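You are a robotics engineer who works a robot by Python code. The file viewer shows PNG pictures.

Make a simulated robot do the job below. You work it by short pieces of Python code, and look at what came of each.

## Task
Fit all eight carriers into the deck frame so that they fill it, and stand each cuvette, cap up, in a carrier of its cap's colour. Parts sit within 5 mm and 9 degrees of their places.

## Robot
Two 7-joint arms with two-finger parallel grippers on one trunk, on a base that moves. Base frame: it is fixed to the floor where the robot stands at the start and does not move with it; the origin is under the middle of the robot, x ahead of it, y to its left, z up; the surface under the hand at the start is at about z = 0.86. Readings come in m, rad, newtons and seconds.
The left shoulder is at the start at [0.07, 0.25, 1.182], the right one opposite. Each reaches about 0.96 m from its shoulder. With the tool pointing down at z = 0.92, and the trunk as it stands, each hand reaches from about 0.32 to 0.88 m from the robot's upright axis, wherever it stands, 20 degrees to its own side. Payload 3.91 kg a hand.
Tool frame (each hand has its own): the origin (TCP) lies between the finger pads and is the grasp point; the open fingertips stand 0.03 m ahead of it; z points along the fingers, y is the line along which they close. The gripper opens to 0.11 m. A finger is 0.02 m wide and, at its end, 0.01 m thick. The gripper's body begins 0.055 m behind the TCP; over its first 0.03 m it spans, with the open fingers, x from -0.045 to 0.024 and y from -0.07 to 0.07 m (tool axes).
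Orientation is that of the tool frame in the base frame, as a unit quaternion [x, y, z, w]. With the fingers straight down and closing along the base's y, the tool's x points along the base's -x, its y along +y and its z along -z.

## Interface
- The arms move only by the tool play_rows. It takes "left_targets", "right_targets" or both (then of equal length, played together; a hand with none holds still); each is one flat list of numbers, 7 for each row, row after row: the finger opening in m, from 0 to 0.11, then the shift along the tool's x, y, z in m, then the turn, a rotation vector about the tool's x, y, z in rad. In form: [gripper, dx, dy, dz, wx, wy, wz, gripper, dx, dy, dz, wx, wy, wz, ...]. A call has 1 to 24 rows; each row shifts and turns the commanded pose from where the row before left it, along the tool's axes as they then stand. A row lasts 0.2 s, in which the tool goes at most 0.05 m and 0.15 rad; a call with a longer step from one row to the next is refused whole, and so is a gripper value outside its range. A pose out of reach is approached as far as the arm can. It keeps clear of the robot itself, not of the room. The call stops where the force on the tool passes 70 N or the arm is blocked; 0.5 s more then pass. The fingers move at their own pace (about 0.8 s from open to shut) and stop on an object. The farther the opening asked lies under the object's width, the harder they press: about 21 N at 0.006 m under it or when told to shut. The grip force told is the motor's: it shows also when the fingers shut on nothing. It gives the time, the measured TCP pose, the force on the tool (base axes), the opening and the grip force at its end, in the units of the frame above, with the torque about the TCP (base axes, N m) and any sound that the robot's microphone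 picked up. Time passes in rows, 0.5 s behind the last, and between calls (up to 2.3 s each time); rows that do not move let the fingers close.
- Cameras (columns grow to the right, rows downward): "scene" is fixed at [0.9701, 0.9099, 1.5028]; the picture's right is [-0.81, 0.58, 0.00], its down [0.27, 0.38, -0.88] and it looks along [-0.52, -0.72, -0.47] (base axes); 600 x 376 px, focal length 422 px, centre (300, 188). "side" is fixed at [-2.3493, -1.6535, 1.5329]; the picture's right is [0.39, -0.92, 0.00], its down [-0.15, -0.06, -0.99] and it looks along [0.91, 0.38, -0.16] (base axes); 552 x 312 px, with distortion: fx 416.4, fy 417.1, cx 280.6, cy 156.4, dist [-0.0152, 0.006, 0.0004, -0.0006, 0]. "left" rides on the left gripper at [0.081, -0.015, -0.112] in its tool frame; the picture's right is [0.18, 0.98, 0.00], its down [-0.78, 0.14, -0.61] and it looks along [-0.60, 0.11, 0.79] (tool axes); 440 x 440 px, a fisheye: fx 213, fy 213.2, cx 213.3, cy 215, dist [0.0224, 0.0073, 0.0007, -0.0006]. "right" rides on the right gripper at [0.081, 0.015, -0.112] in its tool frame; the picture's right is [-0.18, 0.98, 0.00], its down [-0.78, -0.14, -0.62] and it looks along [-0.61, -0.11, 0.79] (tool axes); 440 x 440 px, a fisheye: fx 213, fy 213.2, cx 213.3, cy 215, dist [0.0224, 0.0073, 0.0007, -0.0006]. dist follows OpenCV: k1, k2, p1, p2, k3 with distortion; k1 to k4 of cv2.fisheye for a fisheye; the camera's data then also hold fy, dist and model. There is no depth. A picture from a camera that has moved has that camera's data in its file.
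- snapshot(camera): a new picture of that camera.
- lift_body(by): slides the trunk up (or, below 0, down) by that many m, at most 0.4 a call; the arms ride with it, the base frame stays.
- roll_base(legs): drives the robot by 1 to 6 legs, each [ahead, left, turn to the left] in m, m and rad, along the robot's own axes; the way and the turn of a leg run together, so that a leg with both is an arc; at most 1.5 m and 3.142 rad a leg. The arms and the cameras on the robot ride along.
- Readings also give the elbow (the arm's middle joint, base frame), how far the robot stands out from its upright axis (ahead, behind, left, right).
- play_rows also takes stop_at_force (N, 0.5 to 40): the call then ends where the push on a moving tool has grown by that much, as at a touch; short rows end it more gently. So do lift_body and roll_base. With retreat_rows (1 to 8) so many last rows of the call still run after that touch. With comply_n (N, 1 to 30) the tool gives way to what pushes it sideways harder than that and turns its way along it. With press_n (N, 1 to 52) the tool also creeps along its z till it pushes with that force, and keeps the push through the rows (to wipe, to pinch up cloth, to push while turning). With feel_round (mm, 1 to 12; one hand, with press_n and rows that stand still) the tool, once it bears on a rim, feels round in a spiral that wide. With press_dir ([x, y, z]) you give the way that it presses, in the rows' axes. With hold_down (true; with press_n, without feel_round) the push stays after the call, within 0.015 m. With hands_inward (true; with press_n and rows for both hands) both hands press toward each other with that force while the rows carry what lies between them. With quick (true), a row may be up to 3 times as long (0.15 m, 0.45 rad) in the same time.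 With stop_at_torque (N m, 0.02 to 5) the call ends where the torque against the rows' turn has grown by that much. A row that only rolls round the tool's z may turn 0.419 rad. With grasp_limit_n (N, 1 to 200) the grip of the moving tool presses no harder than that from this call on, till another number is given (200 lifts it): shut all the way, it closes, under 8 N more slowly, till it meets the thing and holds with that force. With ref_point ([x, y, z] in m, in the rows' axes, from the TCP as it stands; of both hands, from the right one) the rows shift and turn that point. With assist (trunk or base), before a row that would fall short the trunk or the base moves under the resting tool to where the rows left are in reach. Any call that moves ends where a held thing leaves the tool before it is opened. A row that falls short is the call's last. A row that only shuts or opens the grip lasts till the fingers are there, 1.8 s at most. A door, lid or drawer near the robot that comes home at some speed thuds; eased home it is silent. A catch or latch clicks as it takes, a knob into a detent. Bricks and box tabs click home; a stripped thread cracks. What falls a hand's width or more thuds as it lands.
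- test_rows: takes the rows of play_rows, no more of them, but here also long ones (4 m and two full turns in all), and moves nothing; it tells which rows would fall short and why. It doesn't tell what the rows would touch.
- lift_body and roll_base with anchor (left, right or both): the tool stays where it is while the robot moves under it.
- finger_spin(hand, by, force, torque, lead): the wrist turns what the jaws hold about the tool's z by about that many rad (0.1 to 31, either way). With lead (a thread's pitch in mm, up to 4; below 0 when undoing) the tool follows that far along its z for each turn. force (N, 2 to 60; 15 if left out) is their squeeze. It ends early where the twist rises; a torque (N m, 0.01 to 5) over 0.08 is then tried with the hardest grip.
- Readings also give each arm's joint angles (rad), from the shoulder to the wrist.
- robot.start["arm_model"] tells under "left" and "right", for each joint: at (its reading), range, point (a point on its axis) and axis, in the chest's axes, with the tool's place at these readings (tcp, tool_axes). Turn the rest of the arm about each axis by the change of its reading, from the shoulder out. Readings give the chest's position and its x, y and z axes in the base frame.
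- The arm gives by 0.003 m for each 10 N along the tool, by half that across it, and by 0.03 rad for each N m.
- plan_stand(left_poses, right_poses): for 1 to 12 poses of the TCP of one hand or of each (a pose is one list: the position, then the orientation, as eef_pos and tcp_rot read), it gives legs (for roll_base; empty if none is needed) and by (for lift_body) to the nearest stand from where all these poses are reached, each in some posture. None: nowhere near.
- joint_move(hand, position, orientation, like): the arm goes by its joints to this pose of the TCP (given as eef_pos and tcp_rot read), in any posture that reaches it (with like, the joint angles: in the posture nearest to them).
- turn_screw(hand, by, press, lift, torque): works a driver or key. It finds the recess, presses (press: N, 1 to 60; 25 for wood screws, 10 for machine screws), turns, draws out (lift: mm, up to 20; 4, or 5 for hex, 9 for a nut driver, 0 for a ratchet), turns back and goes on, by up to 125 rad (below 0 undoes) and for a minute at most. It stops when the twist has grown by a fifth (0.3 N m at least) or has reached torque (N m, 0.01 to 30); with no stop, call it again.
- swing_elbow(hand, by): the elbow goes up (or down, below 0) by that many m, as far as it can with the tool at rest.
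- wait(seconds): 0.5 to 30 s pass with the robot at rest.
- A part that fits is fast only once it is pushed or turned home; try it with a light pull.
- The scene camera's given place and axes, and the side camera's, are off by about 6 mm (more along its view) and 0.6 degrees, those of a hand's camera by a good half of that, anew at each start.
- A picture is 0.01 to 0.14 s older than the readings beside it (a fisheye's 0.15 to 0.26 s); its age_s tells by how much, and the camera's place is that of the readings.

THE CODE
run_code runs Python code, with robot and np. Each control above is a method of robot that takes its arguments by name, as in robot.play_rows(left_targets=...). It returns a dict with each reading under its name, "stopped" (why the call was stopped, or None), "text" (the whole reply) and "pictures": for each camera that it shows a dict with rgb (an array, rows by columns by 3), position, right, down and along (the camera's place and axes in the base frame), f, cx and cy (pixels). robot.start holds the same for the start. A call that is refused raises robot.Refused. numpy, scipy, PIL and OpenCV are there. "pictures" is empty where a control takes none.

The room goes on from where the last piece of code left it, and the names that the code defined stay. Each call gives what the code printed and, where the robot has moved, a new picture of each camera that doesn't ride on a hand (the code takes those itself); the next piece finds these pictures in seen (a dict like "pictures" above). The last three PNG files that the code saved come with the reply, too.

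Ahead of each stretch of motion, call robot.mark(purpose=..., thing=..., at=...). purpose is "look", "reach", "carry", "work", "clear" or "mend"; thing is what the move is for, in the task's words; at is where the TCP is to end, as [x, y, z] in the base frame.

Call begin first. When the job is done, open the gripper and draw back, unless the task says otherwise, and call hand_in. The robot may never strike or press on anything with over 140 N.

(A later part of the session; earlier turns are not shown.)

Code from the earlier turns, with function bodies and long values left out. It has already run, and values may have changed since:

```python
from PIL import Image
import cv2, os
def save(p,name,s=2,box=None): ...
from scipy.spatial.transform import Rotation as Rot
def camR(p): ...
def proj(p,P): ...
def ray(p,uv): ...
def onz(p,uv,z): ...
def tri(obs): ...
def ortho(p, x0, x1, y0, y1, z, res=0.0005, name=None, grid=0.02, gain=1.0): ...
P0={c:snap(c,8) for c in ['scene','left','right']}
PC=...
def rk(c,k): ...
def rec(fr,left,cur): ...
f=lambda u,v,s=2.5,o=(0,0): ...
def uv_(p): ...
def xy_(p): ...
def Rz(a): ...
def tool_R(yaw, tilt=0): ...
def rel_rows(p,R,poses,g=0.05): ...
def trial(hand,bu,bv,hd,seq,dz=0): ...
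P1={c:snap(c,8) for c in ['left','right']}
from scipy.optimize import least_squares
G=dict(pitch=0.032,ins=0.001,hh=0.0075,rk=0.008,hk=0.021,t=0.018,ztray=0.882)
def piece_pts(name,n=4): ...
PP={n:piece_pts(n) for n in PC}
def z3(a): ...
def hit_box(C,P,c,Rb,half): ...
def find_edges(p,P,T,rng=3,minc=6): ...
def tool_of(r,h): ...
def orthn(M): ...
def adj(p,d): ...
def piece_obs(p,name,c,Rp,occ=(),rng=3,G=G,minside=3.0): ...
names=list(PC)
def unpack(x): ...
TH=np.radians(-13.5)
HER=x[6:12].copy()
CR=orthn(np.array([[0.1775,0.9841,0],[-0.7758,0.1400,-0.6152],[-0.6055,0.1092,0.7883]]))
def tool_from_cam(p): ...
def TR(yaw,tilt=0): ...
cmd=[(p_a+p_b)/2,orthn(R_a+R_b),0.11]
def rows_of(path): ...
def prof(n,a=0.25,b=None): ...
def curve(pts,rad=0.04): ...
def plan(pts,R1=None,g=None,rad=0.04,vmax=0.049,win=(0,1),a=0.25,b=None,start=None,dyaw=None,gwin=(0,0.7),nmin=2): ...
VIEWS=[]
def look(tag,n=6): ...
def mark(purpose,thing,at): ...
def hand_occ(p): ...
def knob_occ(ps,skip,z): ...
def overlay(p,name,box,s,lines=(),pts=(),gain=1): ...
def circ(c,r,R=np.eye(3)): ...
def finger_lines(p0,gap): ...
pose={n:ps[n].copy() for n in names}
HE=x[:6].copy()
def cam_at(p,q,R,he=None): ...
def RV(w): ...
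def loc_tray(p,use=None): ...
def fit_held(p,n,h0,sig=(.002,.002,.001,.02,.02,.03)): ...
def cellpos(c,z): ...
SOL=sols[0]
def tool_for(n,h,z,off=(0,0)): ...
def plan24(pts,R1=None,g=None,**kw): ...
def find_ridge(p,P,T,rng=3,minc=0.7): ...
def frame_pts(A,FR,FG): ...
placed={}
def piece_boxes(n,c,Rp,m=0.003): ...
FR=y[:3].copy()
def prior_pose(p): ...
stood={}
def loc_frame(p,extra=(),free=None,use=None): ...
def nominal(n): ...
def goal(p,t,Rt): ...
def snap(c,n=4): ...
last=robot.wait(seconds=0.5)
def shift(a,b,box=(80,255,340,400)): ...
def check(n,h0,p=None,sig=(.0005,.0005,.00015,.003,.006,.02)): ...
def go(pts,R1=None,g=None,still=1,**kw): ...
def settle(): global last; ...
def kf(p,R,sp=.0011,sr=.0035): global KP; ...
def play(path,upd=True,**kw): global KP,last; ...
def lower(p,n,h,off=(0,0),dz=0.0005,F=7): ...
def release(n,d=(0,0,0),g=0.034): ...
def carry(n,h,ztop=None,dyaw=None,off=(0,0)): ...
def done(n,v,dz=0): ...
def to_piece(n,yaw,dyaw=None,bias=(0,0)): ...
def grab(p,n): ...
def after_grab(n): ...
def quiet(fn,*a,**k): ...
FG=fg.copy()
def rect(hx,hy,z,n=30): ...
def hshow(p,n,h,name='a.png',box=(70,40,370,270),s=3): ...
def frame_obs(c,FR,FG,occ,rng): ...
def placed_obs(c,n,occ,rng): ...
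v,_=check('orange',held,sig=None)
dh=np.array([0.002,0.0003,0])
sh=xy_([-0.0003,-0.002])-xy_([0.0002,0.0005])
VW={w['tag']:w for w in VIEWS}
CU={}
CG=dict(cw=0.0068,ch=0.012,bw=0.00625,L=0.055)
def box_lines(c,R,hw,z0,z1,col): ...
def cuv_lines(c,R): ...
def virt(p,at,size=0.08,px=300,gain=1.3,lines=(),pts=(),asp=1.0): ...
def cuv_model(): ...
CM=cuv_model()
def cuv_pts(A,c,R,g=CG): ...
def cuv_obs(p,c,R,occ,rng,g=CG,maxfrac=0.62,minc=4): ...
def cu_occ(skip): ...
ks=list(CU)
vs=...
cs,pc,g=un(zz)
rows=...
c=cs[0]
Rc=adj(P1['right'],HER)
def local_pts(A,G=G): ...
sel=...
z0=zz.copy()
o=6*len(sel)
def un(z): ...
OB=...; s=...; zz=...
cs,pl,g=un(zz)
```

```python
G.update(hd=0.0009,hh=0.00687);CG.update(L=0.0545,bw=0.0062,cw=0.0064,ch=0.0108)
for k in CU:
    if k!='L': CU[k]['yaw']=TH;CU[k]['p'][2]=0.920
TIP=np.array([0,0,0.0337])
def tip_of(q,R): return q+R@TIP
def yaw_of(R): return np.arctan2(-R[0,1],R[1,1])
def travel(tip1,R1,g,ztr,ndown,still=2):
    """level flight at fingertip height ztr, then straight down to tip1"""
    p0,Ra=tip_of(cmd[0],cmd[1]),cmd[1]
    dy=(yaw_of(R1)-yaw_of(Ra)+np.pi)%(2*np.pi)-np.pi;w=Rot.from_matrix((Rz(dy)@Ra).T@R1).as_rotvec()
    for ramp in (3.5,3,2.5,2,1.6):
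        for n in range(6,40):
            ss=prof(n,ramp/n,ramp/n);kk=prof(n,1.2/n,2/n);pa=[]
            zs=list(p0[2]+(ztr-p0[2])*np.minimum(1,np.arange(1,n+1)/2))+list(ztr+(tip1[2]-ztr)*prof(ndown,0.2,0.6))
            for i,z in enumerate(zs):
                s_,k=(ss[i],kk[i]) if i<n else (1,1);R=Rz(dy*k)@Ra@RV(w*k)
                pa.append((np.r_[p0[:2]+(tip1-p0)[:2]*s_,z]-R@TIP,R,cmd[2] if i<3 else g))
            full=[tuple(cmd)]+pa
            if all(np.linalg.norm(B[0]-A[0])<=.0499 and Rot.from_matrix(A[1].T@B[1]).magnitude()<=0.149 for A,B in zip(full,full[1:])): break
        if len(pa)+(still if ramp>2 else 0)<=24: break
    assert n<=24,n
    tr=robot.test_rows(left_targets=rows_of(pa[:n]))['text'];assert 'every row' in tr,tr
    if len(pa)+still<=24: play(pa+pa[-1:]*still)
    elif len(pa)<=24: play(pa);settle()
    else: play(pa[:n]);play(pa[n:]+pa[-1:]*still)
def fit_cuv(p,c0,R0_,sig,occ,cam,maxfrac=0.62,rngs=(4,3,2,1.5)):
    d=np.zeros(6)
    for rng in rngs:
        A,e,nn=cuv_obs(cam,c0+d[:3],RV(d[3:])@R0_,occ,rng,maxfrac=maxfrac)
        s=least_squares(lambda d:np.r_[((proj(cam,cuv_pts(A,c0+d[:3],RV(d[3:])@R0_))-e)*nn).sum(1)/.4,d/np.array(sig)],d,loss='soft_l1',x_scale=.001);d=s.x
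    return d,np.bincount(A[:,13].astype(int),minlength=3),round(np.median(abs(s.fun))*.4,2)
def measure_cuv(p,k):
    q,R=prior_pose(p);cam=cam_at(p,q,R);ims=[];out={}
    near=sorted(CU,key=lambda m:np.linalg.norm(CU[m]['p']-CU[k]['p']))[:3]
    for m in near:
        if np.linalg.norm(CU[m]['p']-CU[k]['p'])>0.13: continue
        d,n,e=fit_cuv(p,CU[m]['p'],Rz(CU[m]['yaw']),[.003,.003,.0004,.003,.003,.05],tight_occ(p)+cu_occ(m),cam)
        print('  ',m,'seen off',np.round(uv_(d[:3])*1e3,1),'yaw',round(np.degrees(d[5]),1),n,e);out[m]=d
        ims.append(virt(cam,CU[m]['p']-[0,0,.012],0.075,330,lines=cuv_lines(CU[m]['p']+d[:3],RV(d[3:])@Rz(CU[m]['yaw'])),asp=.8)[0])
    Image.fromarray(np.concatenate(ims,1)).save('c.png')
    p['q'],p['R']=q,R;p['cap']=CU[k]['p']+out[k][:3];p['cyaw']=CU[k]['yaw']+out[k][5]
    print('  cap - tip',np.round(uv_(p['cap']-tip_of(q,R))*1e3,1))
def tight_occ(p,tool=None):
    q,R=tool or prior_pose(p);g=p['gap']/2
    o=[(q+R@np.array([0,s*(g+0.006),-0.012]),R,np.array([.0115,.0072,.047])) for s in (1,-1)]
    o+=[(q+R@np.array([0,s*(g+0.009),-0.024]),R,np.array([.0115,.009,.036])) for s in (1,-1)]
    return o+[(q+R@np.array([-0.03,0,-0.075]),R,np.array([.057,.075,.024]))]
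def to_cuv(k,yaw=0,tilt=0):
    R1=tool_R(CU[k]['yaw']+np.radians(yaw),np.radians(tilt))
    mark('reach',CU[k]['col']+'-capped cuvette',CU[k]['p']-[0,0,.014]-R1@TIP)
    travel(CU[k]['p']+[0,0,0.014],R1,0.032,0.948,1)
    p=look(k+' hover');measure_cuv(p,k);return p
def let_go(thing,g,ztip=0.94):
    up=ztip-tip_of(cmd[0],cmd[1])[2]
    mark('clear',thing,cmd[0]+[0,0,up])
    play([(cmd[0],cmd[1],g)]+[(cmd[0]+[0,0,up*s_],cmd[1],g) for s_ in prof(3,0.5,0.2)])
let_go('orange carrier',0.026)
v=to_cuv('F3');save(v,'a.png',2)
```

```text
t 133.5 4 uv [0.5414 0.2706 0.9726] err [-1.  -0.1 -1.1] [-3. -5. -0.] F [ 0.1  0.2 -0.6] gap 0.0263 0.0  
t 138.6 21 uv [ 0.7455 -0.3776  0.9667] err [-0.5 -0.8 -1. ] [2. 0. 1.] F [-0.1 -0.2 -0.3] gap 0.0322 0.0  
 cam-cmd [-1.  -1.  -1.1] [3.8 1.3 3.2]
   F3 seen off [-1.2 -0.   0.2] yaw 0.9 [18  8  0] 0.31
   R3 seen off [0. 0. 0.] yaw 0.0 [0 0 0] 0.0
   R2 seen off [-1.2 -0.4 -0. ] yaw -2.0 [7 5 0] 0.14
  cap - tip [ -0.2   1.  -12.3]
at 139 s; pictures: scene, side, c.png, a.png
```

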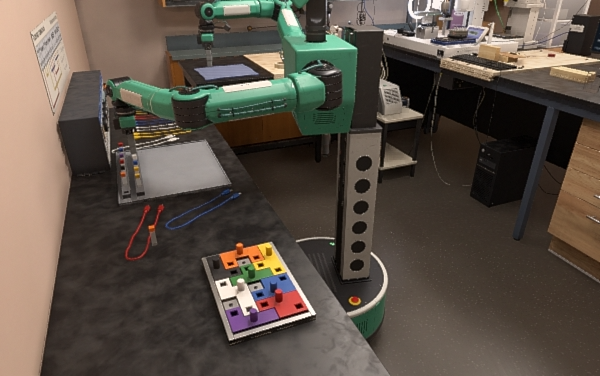

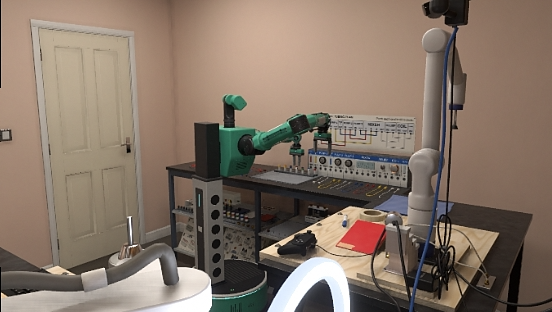

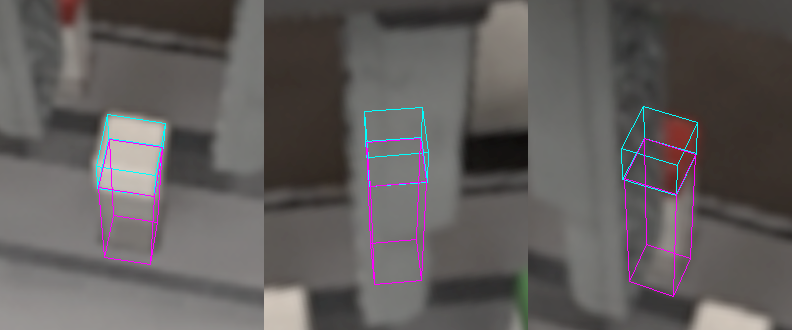

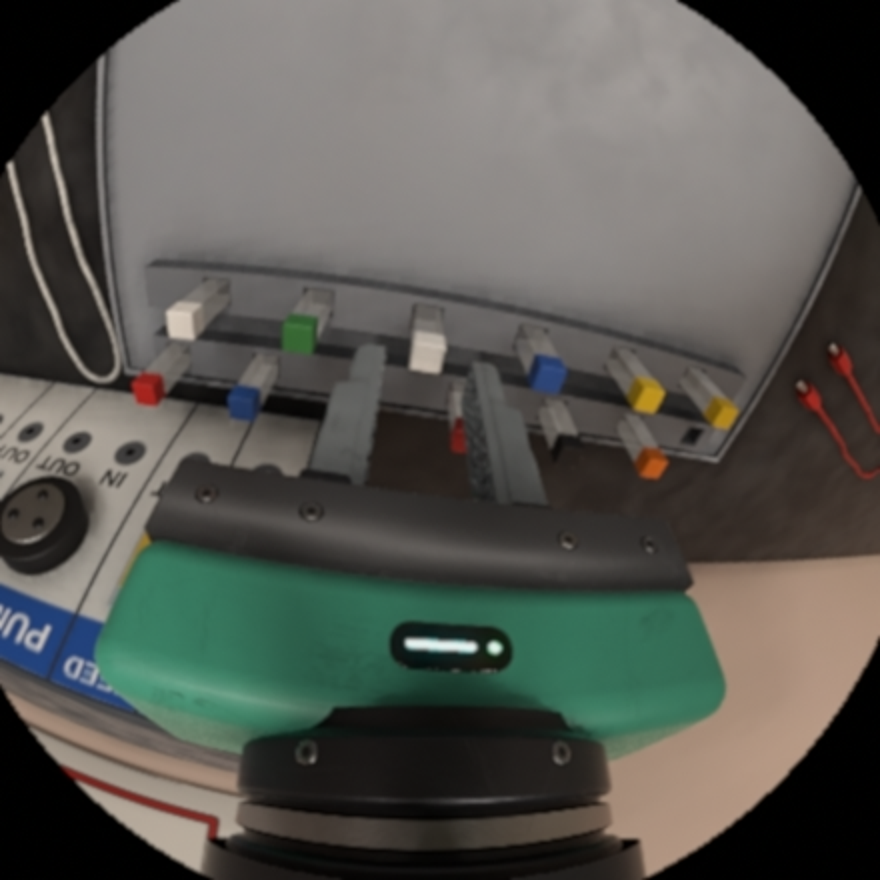

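```python
def take(p,k,depth=0.015,yawfix=False):
    R1=cmd[1]
    if yawfix: R1=Rz(((p['cyaw']-yaw_of(p['R']))+np.pi/4)%(np.pi/2)-np.pi/4)@R1
    lean=-R1[:,2]/R1[2,2]*-1  # along the fingers, per unit of height
    tipt=p['cap']-[0,0,depth]-np.r_[lean[:2],0]*(depth-0.006)
    t=cmd[0]+tipt-tip_of(p['q'],p['R'])
    H=cmd[0][2]-t[2]
    pa=[(t+[0,0,H*s_],R1,cmd[2]) for s_ in (0.7,0.22,0,0)]+[(t,R1,0.0)]
    play(pa)
    mark('carry',CU[k]['col']+'-capped cuvette',np.r_[hole_xy(*JOB[k]),0.908]-Rz(TH+np.pi/2-yaw_of(R1))@R1@TIP)
    h=(p['R'].T@(p['cap']-tipt)+TIP,(R1@p['cmd'][1].T@p['R']).T@Rz(yaw_of(R1@p['cmd'][1].T@p['R'])))
    assert 0.009<last['left_finger_gap']<0.015,last['left_finger_gap']
    play([(cmd[0]+[0,0,z],cmd[1],0.0) for z in (0.005,0.02,0.05,0.072)])
    return h
def hole_xy(n,i): return placed[n][:2]+(Rz(placed[n][2])@np.r_[np.array(PC[n][1][i])*.032,0])[:2]
def hole_at(cell):
    for n in PC:
        for i,c in enumerate(PC[n][1]):
            if tuple(np.add(rk(c,SOL[n][0]),SOL[n][1]))==cell: return n,i
JOB={k:hole_at(c) for k,c in dict(F3=(3,6),R3=(4,6),R5=(2,6),R2=(0,7),F2=(2,5),R4=(0,4),F5=(4,3),F1=(0,3),F4=(2,2),R1=(3,2),F0=(1,2),R0=(1,1),L=(3,1)).items()}
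assert all(JOB[k][0]==CU[k]['col'] for k in JOB) and len(set(JOB.values()))==13
def in_hand(p,h,name='b.png',sig=(.002,.0004,.0006,.006,.015,.005)):
    cam=cam_at(p,np.zeros(3),np.eye(3))
    d,n,e=fit_cuv(p,h[0],h[1],sig,tight_occ(p,(np.zeros(3),np.eye(3))),cam,1.0,(3,2.5,2,1.5))
    h=(h[0]+d[:3],RV(d[3:])@h[1]);print('  in hand: change',np.round(d*1e3,1),'foot',np.round((h[0]-h[1][:,2]*CG['L'])*1e3,1),n,e)
    if name:
        m=proj(cam,h[0]-h[1][:,2]*0.025).astype(int);box=(m[0]-30,m[1]-35,m[0]+30,m[1]+35)
        Image.fromarray(np.concatenate([overlay(cam,None,box,7,ln,[],1.3) for ln in ([],cuv_lines(*h))],1)).save(name)
    return h
h0=take(v,'F3');v=look('F3 lifted');hc=in_hand(v,h0)
```

```text
t 140.1 5 uv [ 0.7445 -0.3753  0.94  ] err [-1.1  0.8  0.2] [1. 0. 1.] F [-0.2 -0.6  0.2] gap 0.0127 21.2  
t 141.5 4 uv [ 0.7475 -0.3754  1.0111] err [ 2.2  0.5 -0.7] [3. 0. 1.] F [0.3 1.1 0.7] gap 0.0126 21.4  
 cam-cmd [ 1.3  0.4 -1.1] [3.3 1.8 3. ]
  in hand: change [  1.2  -0.8   0.    6.9 -15.3  -0.5] foot [ 0.3 -1.3 73.2] [5 9 6] 0.19
at 141 s; pictures: scene, side, b.png
```

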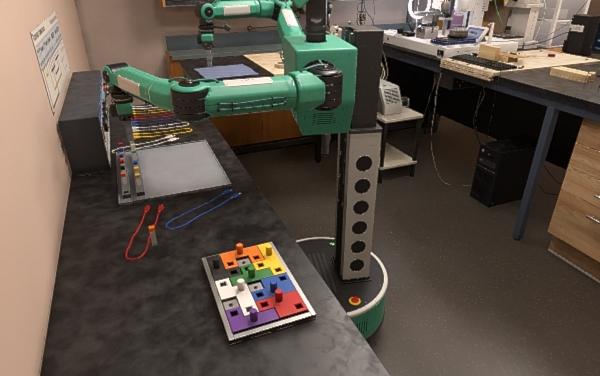

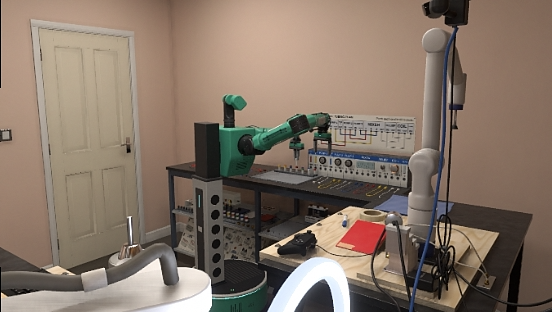

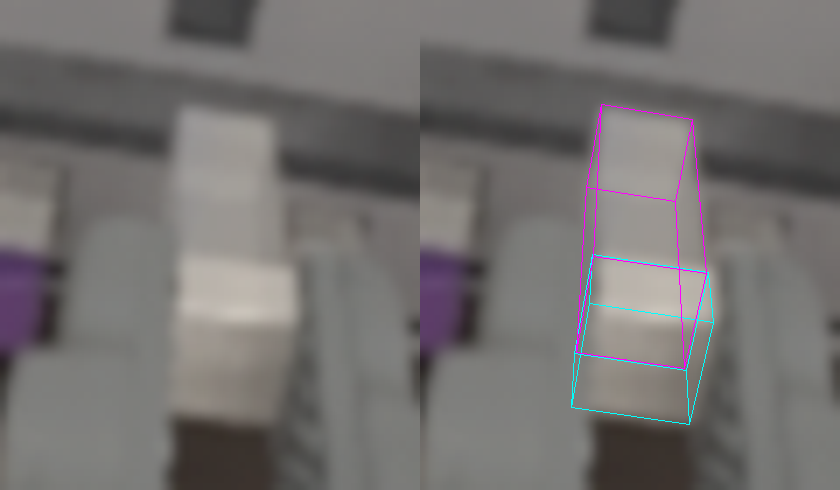

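```python
CG['L']=0.054
def foot(h): return h[0]-h[1][:,2]*CG['L']
BIAS=np.zeros(3)
def over_hole(k,h,tilt=0,yaw=90):
    n,i=JOB[k];R1=tool_R(FR[2]+np.radians(yaw),np.radians(tilt))
    t=np.r_[hole_xy(n,i),G['zf']+0.008]-R1@foot(h)-BIAS
    CU0[k]=CU.pop(k)
    travel(tip_of(t,R1),R1,0.0,0.979,3)
CU0={}
def aim(k,h,p=None,show=True):
    p=p or look(k+' at hole');n,i=JOB[k];q,R=prior_pose(p)
    ex=[(q+R@(h[0]+foot(h))/2,R@h[1],np.array([.0078,.0078,.0285]))]
    q,R=quiet(loc_frame,p,ex)
    z=p['placed'][n];H=np.r_[z[:2],G['zf']]+Rz(z[2])@np.r_[np.array(PC[n][1][i])*.032,0]
    p['hole']=H;p['off']=uv_(q+R@foot(h)-H);ax=R@h[1][:,2]
    print('  vis-read',np.round(uv_(q-prior_pose(p)[0])*1e3,1),'foot off',np.round(p['off']*1e3,1),'lean',np.round(uv_(ax[:2])*1e3),'yaw',round(((yaw_of(R)-z[2]+np.pi/4)%(np.pi/2)-np.pi/4)*1e3))
    if show:
        cam=cam_at(p,q,R);m=proj(cam,H).astype(int);box=(m[0]-40,m[1]-25,m[0]+40,m[1]+55)
        ln=cuv_lines(q+R@h[0],R@h[1])+box_lines(H,Rz(z[2]),G['hh'],-G['hd'],-G['hd'],'lime')[:1]
        pts=[(local_pts(PP[m_])@Rz(z_[2]).T+np.r_[z_[:2],G['zf']],'lime') for m_,z_ in p['placed'].items()]+[(rect(.08+FG[3],.128+FG[3],FG[2]),'red')]
        Image.fromarray(np.concatenate([overlay(cam,None,box,5,[],[],1.3),overlay(cam,None,box,5,ln,[],1.3),overlay(cam,None,(70,10,370,260),1.6,[],pts,1.3)],1)).save('a.png')
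    return p
hc=quiet(in_hand,v,h0,None)
over_hole('F3',hc);v=aim('F3',hc)
```

```text
t 147.0 23 uv [0.5743 0.4681 0.9633] err [ 0.7 -0.2  0.1] [ 6.  1. -3.] F [-0.2 -0.1  1.2] gap 0.0126 21.0  
 cam-cmd [ 1.1 -0.4 -0.5] [ 3.1  0.7 -0.3]
  vis-read [-0.  -0.7  0.3] foot off [ 1.1 -0.9  8.2] lean [ -6. -15.] yaw -2
at 148 s; pictures: scene, side, a.png
```

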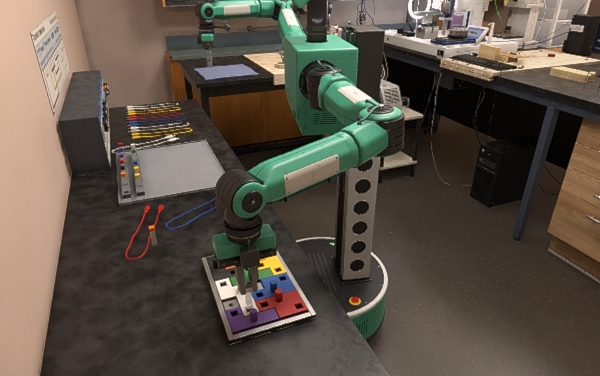

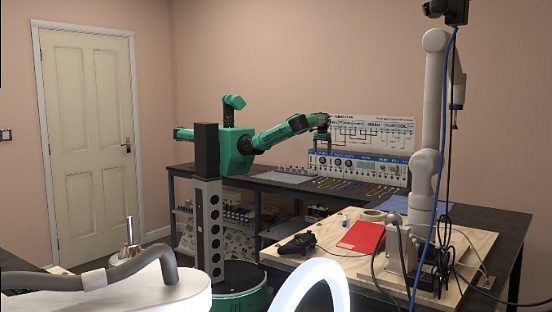

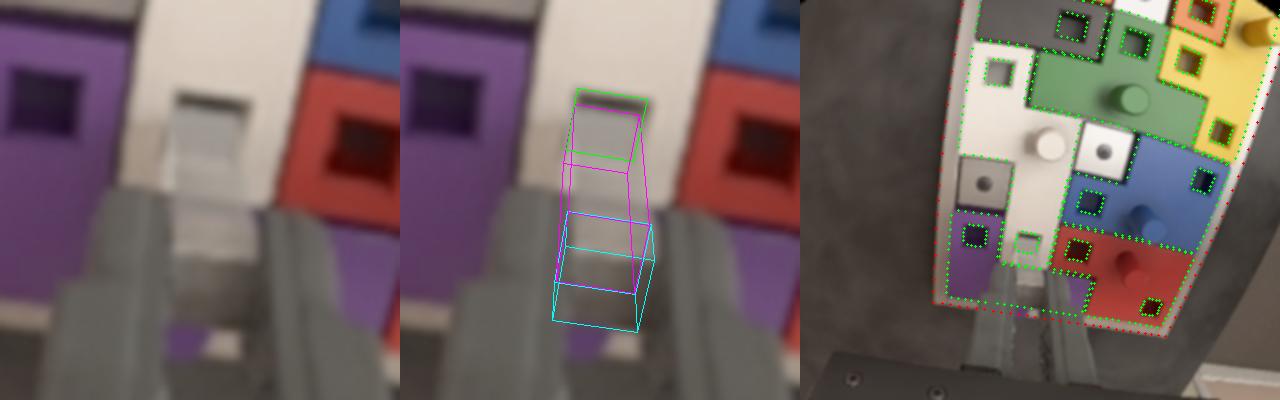

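```python
def insert(p,depth,F=5,extra=(0,0),step=0.0035):
    t=cmd[0]-xy_(p['off'])+np.r_[xy_(extra),-depth];H=cmd[0][2]-t[2]
    hs=[H-0.001,H-0.004]
    while hs[-1]>step*1.3: hs.append(hs[-1]-step)
    hs+=[hs[-1]*.3,0,0]
    return play([(t+[0,0,z],cmd[1],0.0) for z in hs],stop_at_force=F)
print({n:np.round(uv_(z[:2]-nominal(n)[:2])*1e3,1) for n,z in v['placed'].items()})
placed.update(v['placed'])
insert(v,0.016,4,(0,0.0002),0.003)
v=aim('F3',hc);in_hand(v,hc);
```

```text
{'red': array([ 0.3, -1.1]), 'blue': array([ 0.7, -1. ]), 'purple': array([0.9, 0.1]), 'white': array([ 0.6, -0.2]), 'yellow': array([ 0.1, -1.1]), 'green': array([-0.8, -0.3]), 'black': array([ 0.7, -0.2]), 'orange': array([ 0.2, -1.1])}
t 150.0 11 uv [0.5735 0.4708 0.943 ] err [0.5 1.3 3.6] [ 3. -1. -2.] F [ 0.  -0.9  0.7] gap 0.0126 20.6 stopped in row 10 (left hand): the force on the tool changed by as muc 
 cam-cmd [-0.4 -1.8  1. ] [-0.8  3.2  1.7]
  vis-read [-0.  -0.9 -0.9] foot off [  0.1  -0.7 -12.4] lean [ -7. -16.] yaw -7
  in hand: change [ 0.8  0.8 -0.7  1.1 19.1  1.6] foot [ 2.3 -0.5 72. ] [4 7 2] 0.39
at 150 s; pictures: scene, side, a.png, b.png
```

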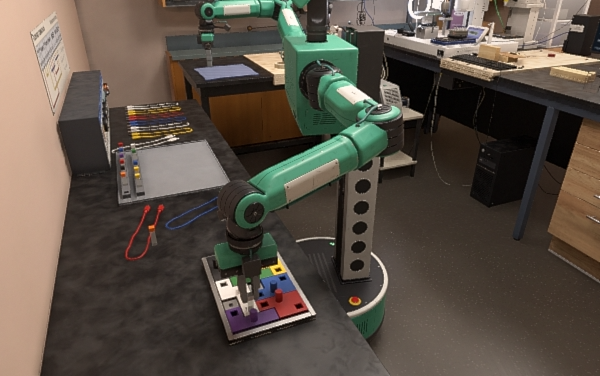

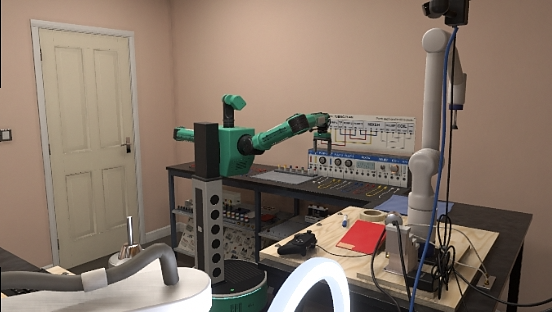

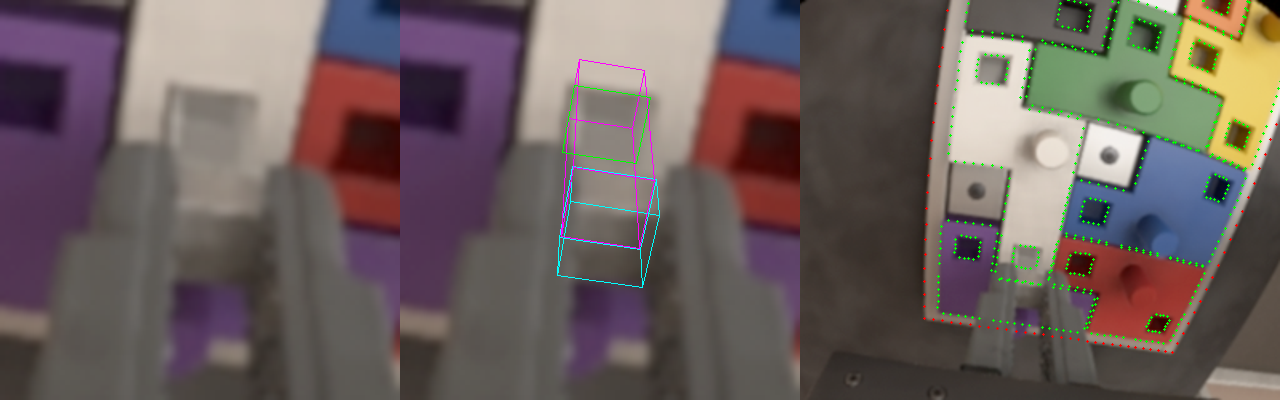

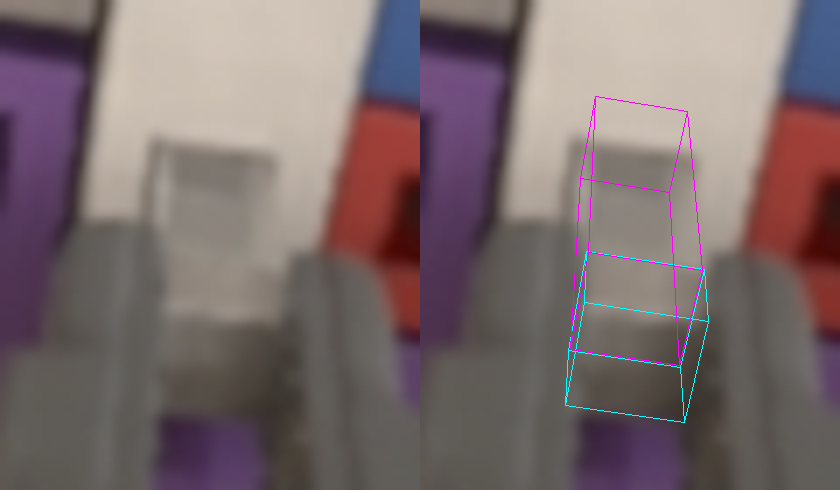

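```python
def stand(k,p,g=0.022):
    stood[k]=p['hole'].copy();let_go(CU0[k]['col']+'-capped cuvette',g)
stand('F3',v)
v=to_cuv('R3',0,18);save(v,'a.png',1.6)
r_=snap('right',2);s_=snap('scene',2)
Image.fromarray(np.concatenate([overlay(r_,None,(300,170,440,330),4,gain=1.3),overlay(s_,None,(50,50,200,210),4,gain=1.3)],1)).save('b.png')
```

```text
t 151.4 4 uv [0.5736 0.4704 0.975 ] err [ 0.1 -0.2  1.3] [-1. -6.  1.] F [-0.4  0.6 -0.3] gap 0.0215 0.1  
t 157.3 24 uv [ 0.7785 -0.4063  0.9677] err [ 0.7 -1.4  1.6] [0. 3. 0.] F [ 0.  -0.3 -0.2] gap 0.0316 0.0  
 cam-cmd [-0.1  0.5 -0.5] [3.8 3.7 4.4]
   R3 seen off [-0.8  2.   0.2] yaw -0.1 [18  9  0] 0.24
   F4 seen off [-0.2  2.2  0.1] yaw -1.2 [18  5  0] 0.2
   R4 seen off [ 0.   2.5 -0. ] yaw 1.1 [18 10  0] 0.19
  cap - tip [ -1.2   2.2 -14.7]
at 157 s; pictures: scene, side, c.png, a.png, b.png
```

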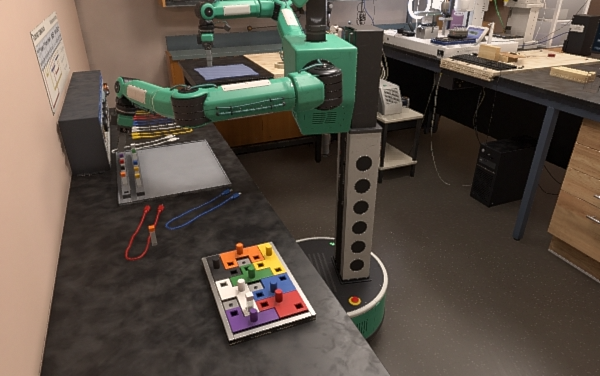

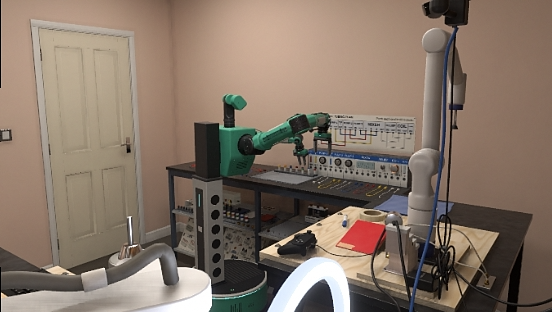

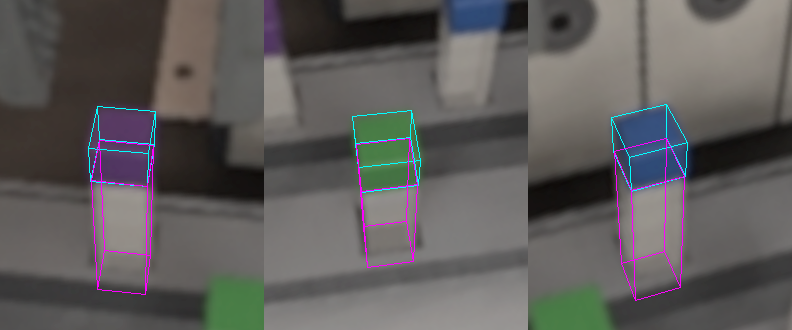

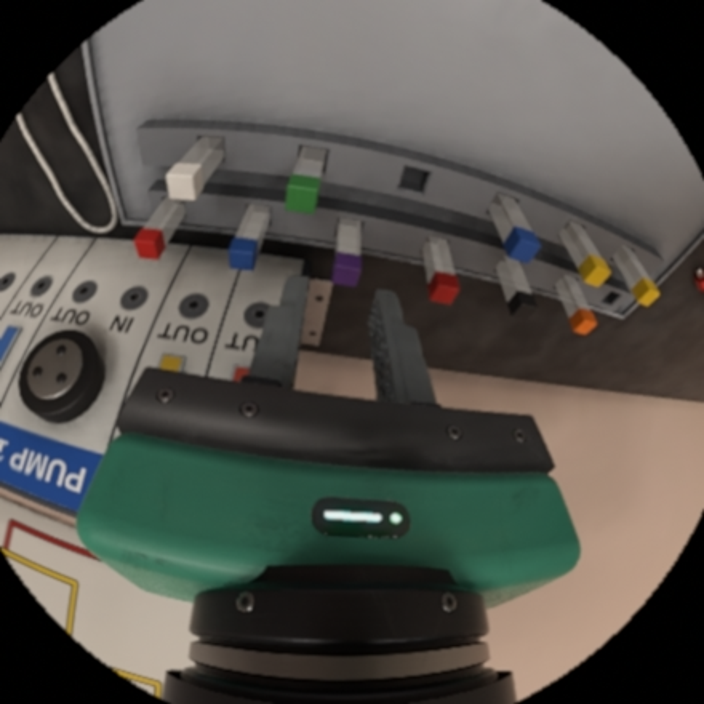

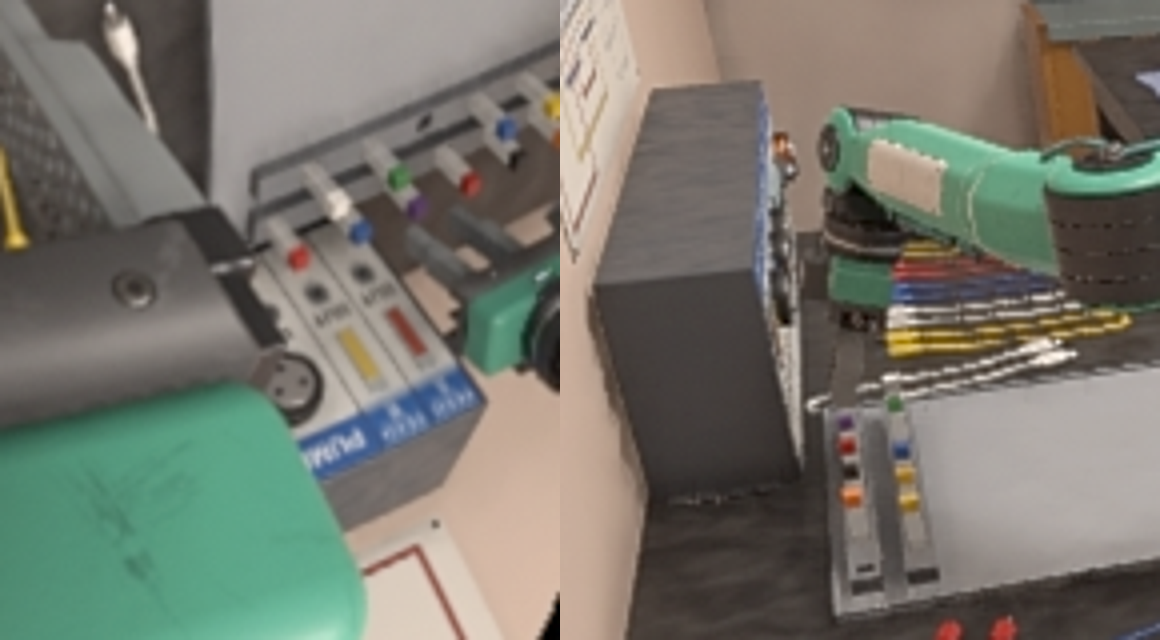

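```python
def fetch(v,k,tilt=0,**kw):
    h0=take(v,k,**kw);p=look(k+' lifted');h=in_hand(p,h0)
    over_hole(k,h,tilt);return aim(k,h),h
v,hc=fetch(v,'R3',18)
```

```text
t 158.7 5 uv [ 0.7807 -0.4041  0.937 ] err [ 0.8 -1.  -0.5] [ 2. -6.  2.] F [-0.2 -0.1  0.3] gap 0.0126 21.2  
t 160.0 4 uv [ 0.7811 -0.403   1.0104] err [0.7 0.4 1.1] [ 1. -4.  2.] F [-0.5  0.6 -0.8] gap 0.0126 21.1  
 cam-cmd [ 0.4 -0.3  1. ] [-0.2 -2.1  3. ]
  in hand: change [-0.3 -0.1  0.1 13.9 -5.3 -1.5] foot [14.2 -0.9 70.1] [ 5 13  6] 0.09
t 165.8 23 uv [0.6054 0.4581 0.9606] err [-1.  -2.1 -0.9] [-3.  6. -2.] F [-0.1  0.1 -0.1] gap 0.0126 21.0  
 cam-cmd [-0.9 -1.  -0.7] [-2.2  0.7 -0.6]
  vis-read [ 1.5 -0.9 -0.2] foot off [-0.8 -2.9  6.5] lean [-8. -6.] yaw -5
at 166 s; pictures: scene, side, b.png, a.png
```

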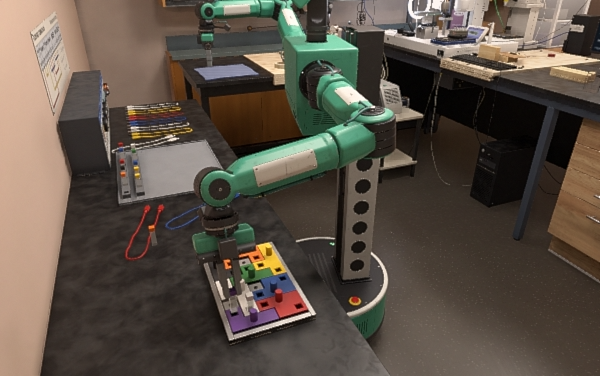

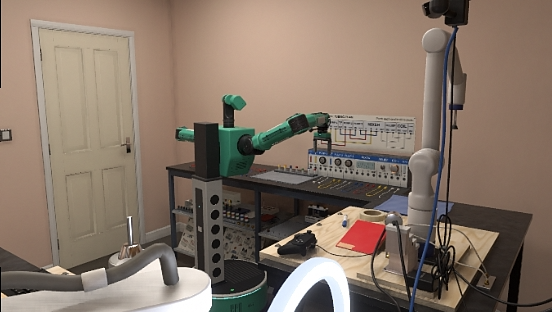

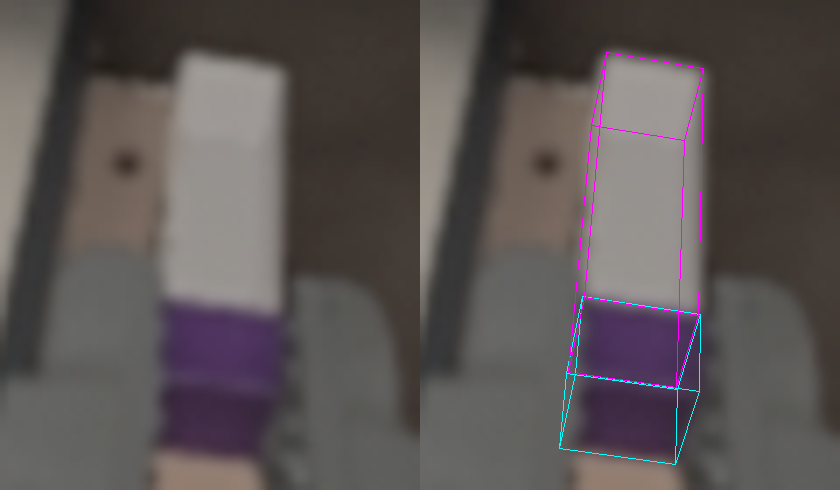

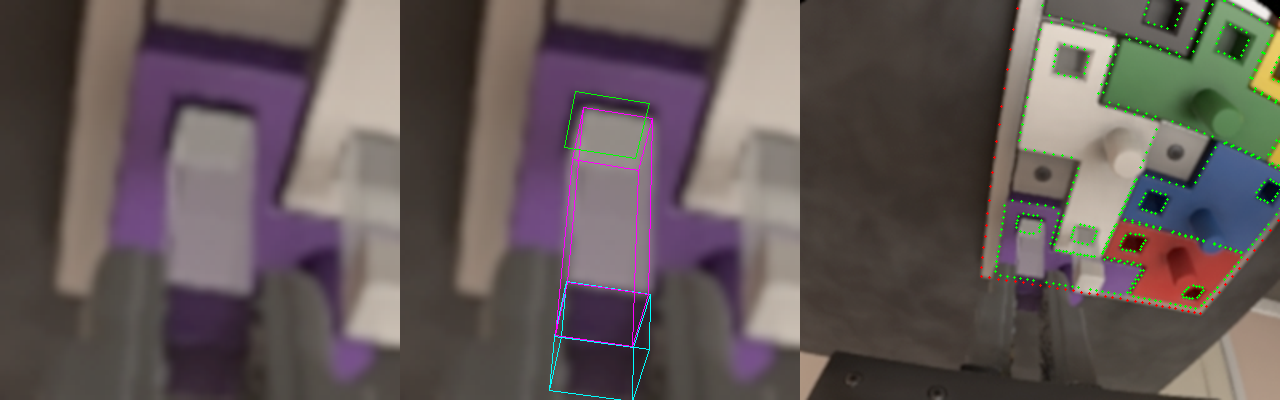

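```python
insert(v,0.0132,5,(-0.0003,0.0002))
v=aim('R3',hc)
```

```text
t 168.6 9 uv [0.6058 0.4629 0.9403] err [-0.5  0.2 -0.8] [-2.  4. -1.] F [0.4 0.3 0.2] gap 0.0126 20.6  
 cam-cmd [0.3 1.2 0.5] [-1.3  2.3  0.7]
  vis-read [-1.1 -2.3 -1.7] foot off [ -0.5   0.2 -14.2] lean [-28.   2.] yaw -1
at 169 s; pictures: scene, side, a.png
```

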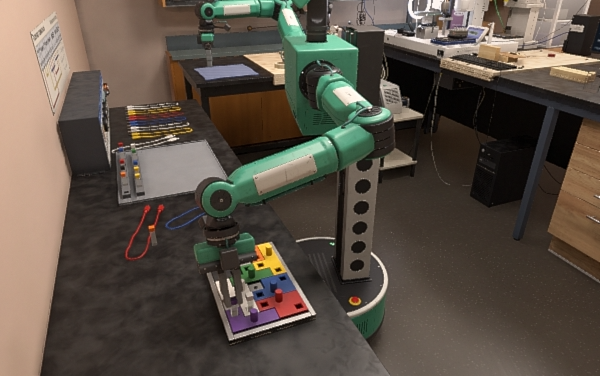

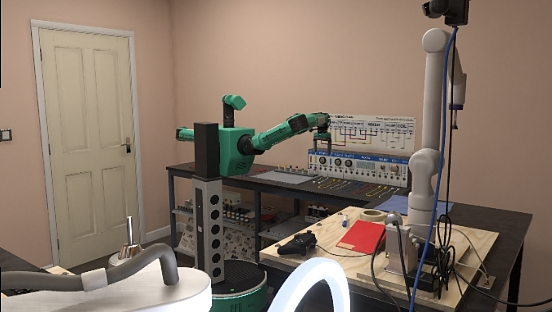

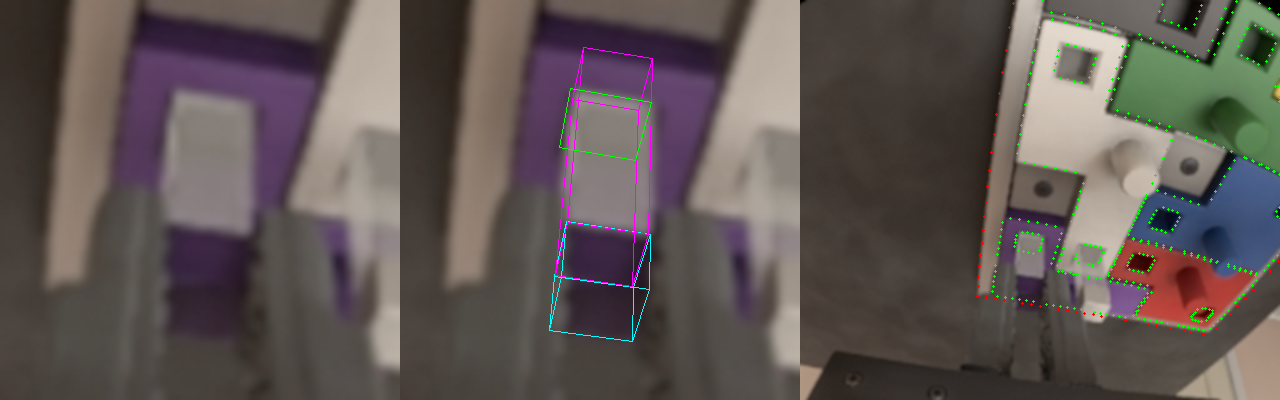

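```python
stand('R3',v,0.0185)
v=to_cuv('R5',0,20);save(v,'a.png',1.3)
```

```text
t 170.1 4 uv [0.6049 0.4639 0.9726] err [-1.2  1.2  0.5] [-2.  3. -2.] F [-0.4 -0.2  0.2] gap 0.0186 0.1  
t 176.0 24 uv [ 0.7779 -0.5179  0.9659] err [ 2.1 -1.4  0.2] [ 3. -3.  2.] F [0.6 0.4 0.5] gap 0.0316 0.1  
 cam-cmd [ 1.4 -0.7 -1.4] [2.7 1.3 3.2]
   R5 seen off [ 1.1 -1.3 -0. ] yaw -0.0 [18  9  0] 0.18
   F5 seen off [ 1.4 -1.3  0.1] yaw -1.0 [17 10  0] 0.24
   R4 seen off [ 1.5 -1.5 -0. ] yaw -0.4 [18 10  0] 0.2
  cap - tip [ -1.5  -0.4 -13. ]
at 177 s; pictures: scene, side, c.png, a.png
```

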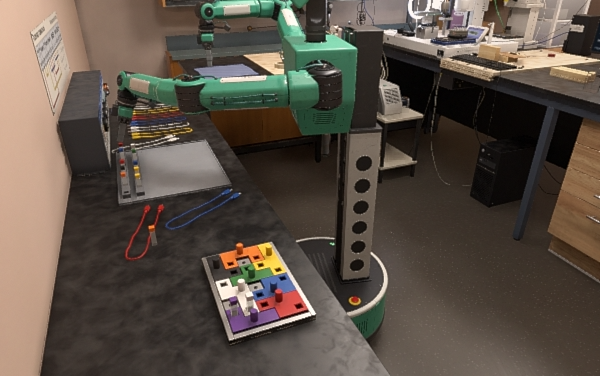

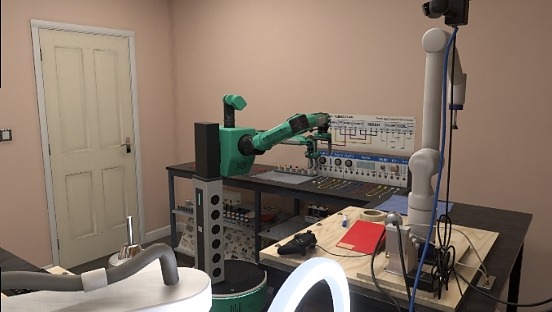

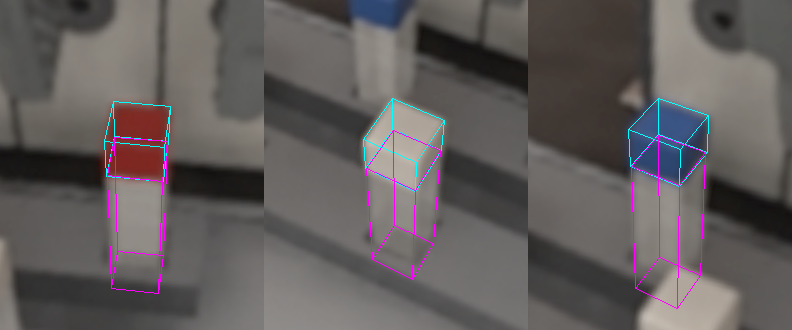

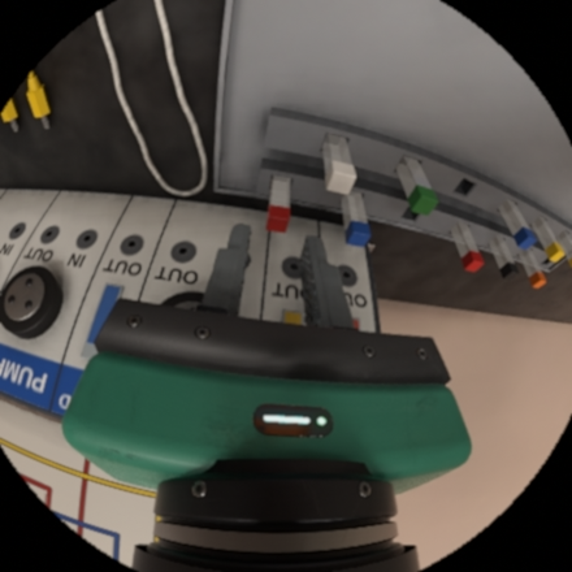

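```python
VW={w['tag']:w for w in VIEWS}
cc=lambda t_:cam_at(VW[t_],*prior_pose(VW[t_]))
X,e=tri([(cc('R3 hover'),f(54,369,1.6)),(cc('F3 hover'),f(31,513,2)),(adj(P1['right'],HER),f(932,664))]);print(uv_(X),e)
print('bracket',uv_(v['q']+v['R']@[-0.045,0,-0.055]))
r_=snap('right',2);s_=snap('scene',2)
Image.fromarray(np.concatenate([overlay(r_,None,(330,200,440,310),4,gain=1.3),overlay(s_,None,(70,60,180,170),4,gain=1.3)],1)).save('b.png')
```

```text
[ 0.8191 -0.5597  0.9862] [array([-1.3,  0.5]), array([0.8, 1.5]), array([-0.2, -0.6])]
bracket [ 0.802  -0.5177  1.0317]
at 177 s; pictures: b.png
```

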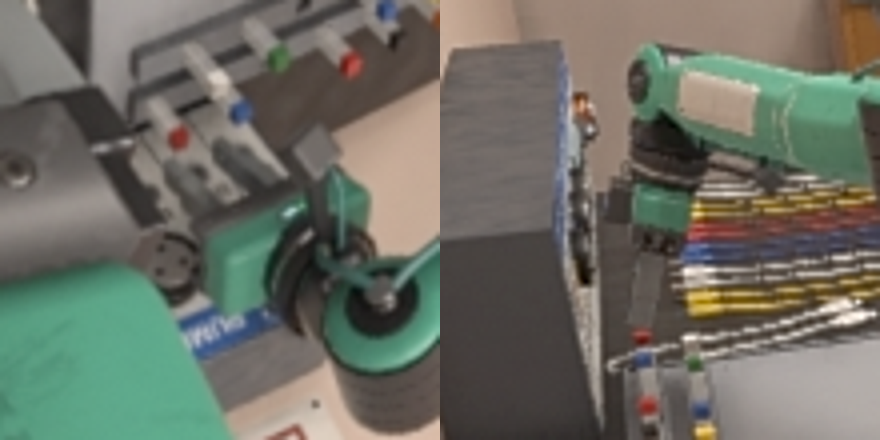

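```python
BIAS=xy_([0,-0.0012,-0.0005])
v,hc=fetch(v,'R5',20)
```

```text
t 178.2 5 uv [ 0.7793 -0.5181  0.9377] err [ 0.4 -1.1  0. ] [-2.  5. -0.] F [ 0.2 -0.1  0.1] gap 0.0125 20.6  
t 179.5 4 uv [ 0.78   -0.5174  1.0095] err [ 1.  -0.1 -0.2] [-2.  4. -0.] F [-0.7 -0.6 -0.2] gap 0.0125 20.6  
 cam-cmd [ 0.9  0.1 -0.4] [-3.2  0.7  3.3]
  in hand: change [ -0.4   0.1   1.8 -26.9 -14.5  -4.6] foot [15.3  1.3 71.3] [ 5 14  6] 0.37
t 185.0 22 uv [0.5435 0.4563 1.011 ] err [-0.4 -1.9  0.3] [-1. -3. -3.] F [ 0.6  0.6 -0.6] gap 0.0125 21.1  
t 186.1 5 uv [0.5446 0.4585 0.9631] err [ 0.7  0.3 -0.1] [-2. -2. -2.] F [-0.2 -0.2 -0.1] gap 0.0125 21.0  
 cam-cmd [ 2.3  0.8 -0.3] [0.4 0.5 0.2]
  vis-read [-1.1 -1.2 -1. ] foot off [0.5 0.1 7.1] lean [ 23. -14.] yaw -8
at 186 s; pictures: scene, side, b.png, a.png
```

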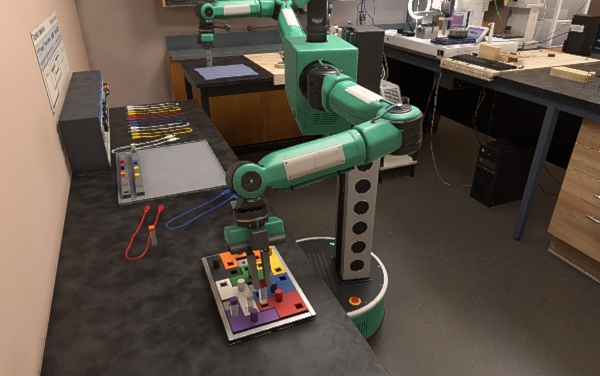

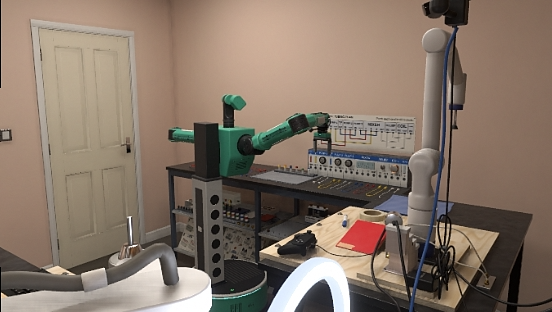

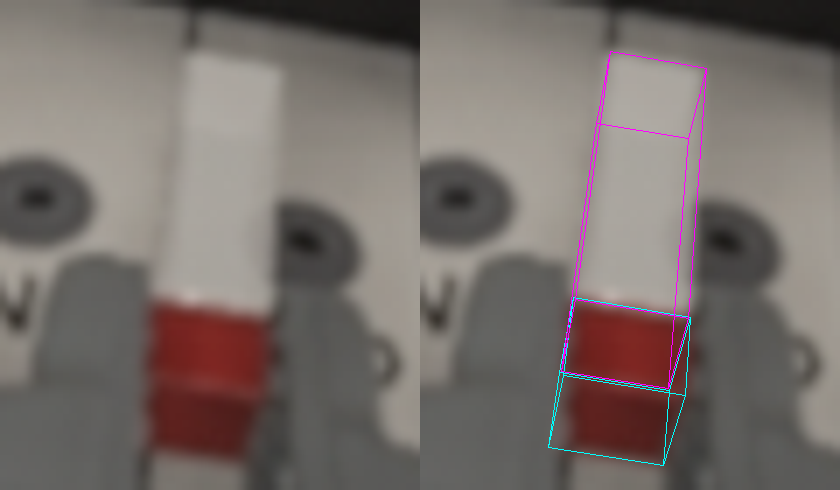

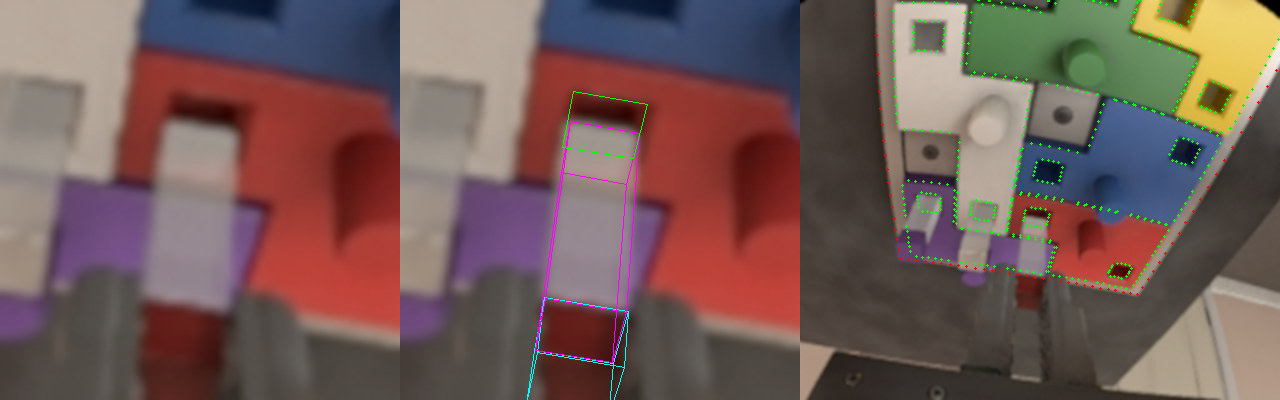

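```python
hc=in_hand(v,hc,None,(.0005,.0003,.0002,.01,.01,.005));v=aim('R5',hc,v,False)
assert np.hypot(*v['off'][:2])<0.003
insert(v,0.0132,6,(0,0.0002))
v=aim('R5',hc)
```

```text
in hand: change [ 0.1  0.1 -0.  14.5  7.6 -0.5] foot [15.7  0.7 71.2] [ 5 14  6] 0.14
  vis-read [-1.1 -1.2 -1. ] foot off [ 1.1 -0.4  7.1] lean [ 9. -6.] yaw -8
t 188.1 9 uv [0.5425 0.459  0.9437] err [-0.7  0.1  0.9] [-2. -1. -2.] F [-0.4 -0.7  0.7] gap 0.0124 20.8  
 cam-cmd [ 1.3  0.6 -1. ] [-1.4  1.1 -0.7]
  vis-read [ 0.3 -1.2 -0.2] foot off [ -0.4  -0.1 -12.5] lean [ 9. -4.] yaw -6
at 188 s; pictures: scene, side, a.png
```

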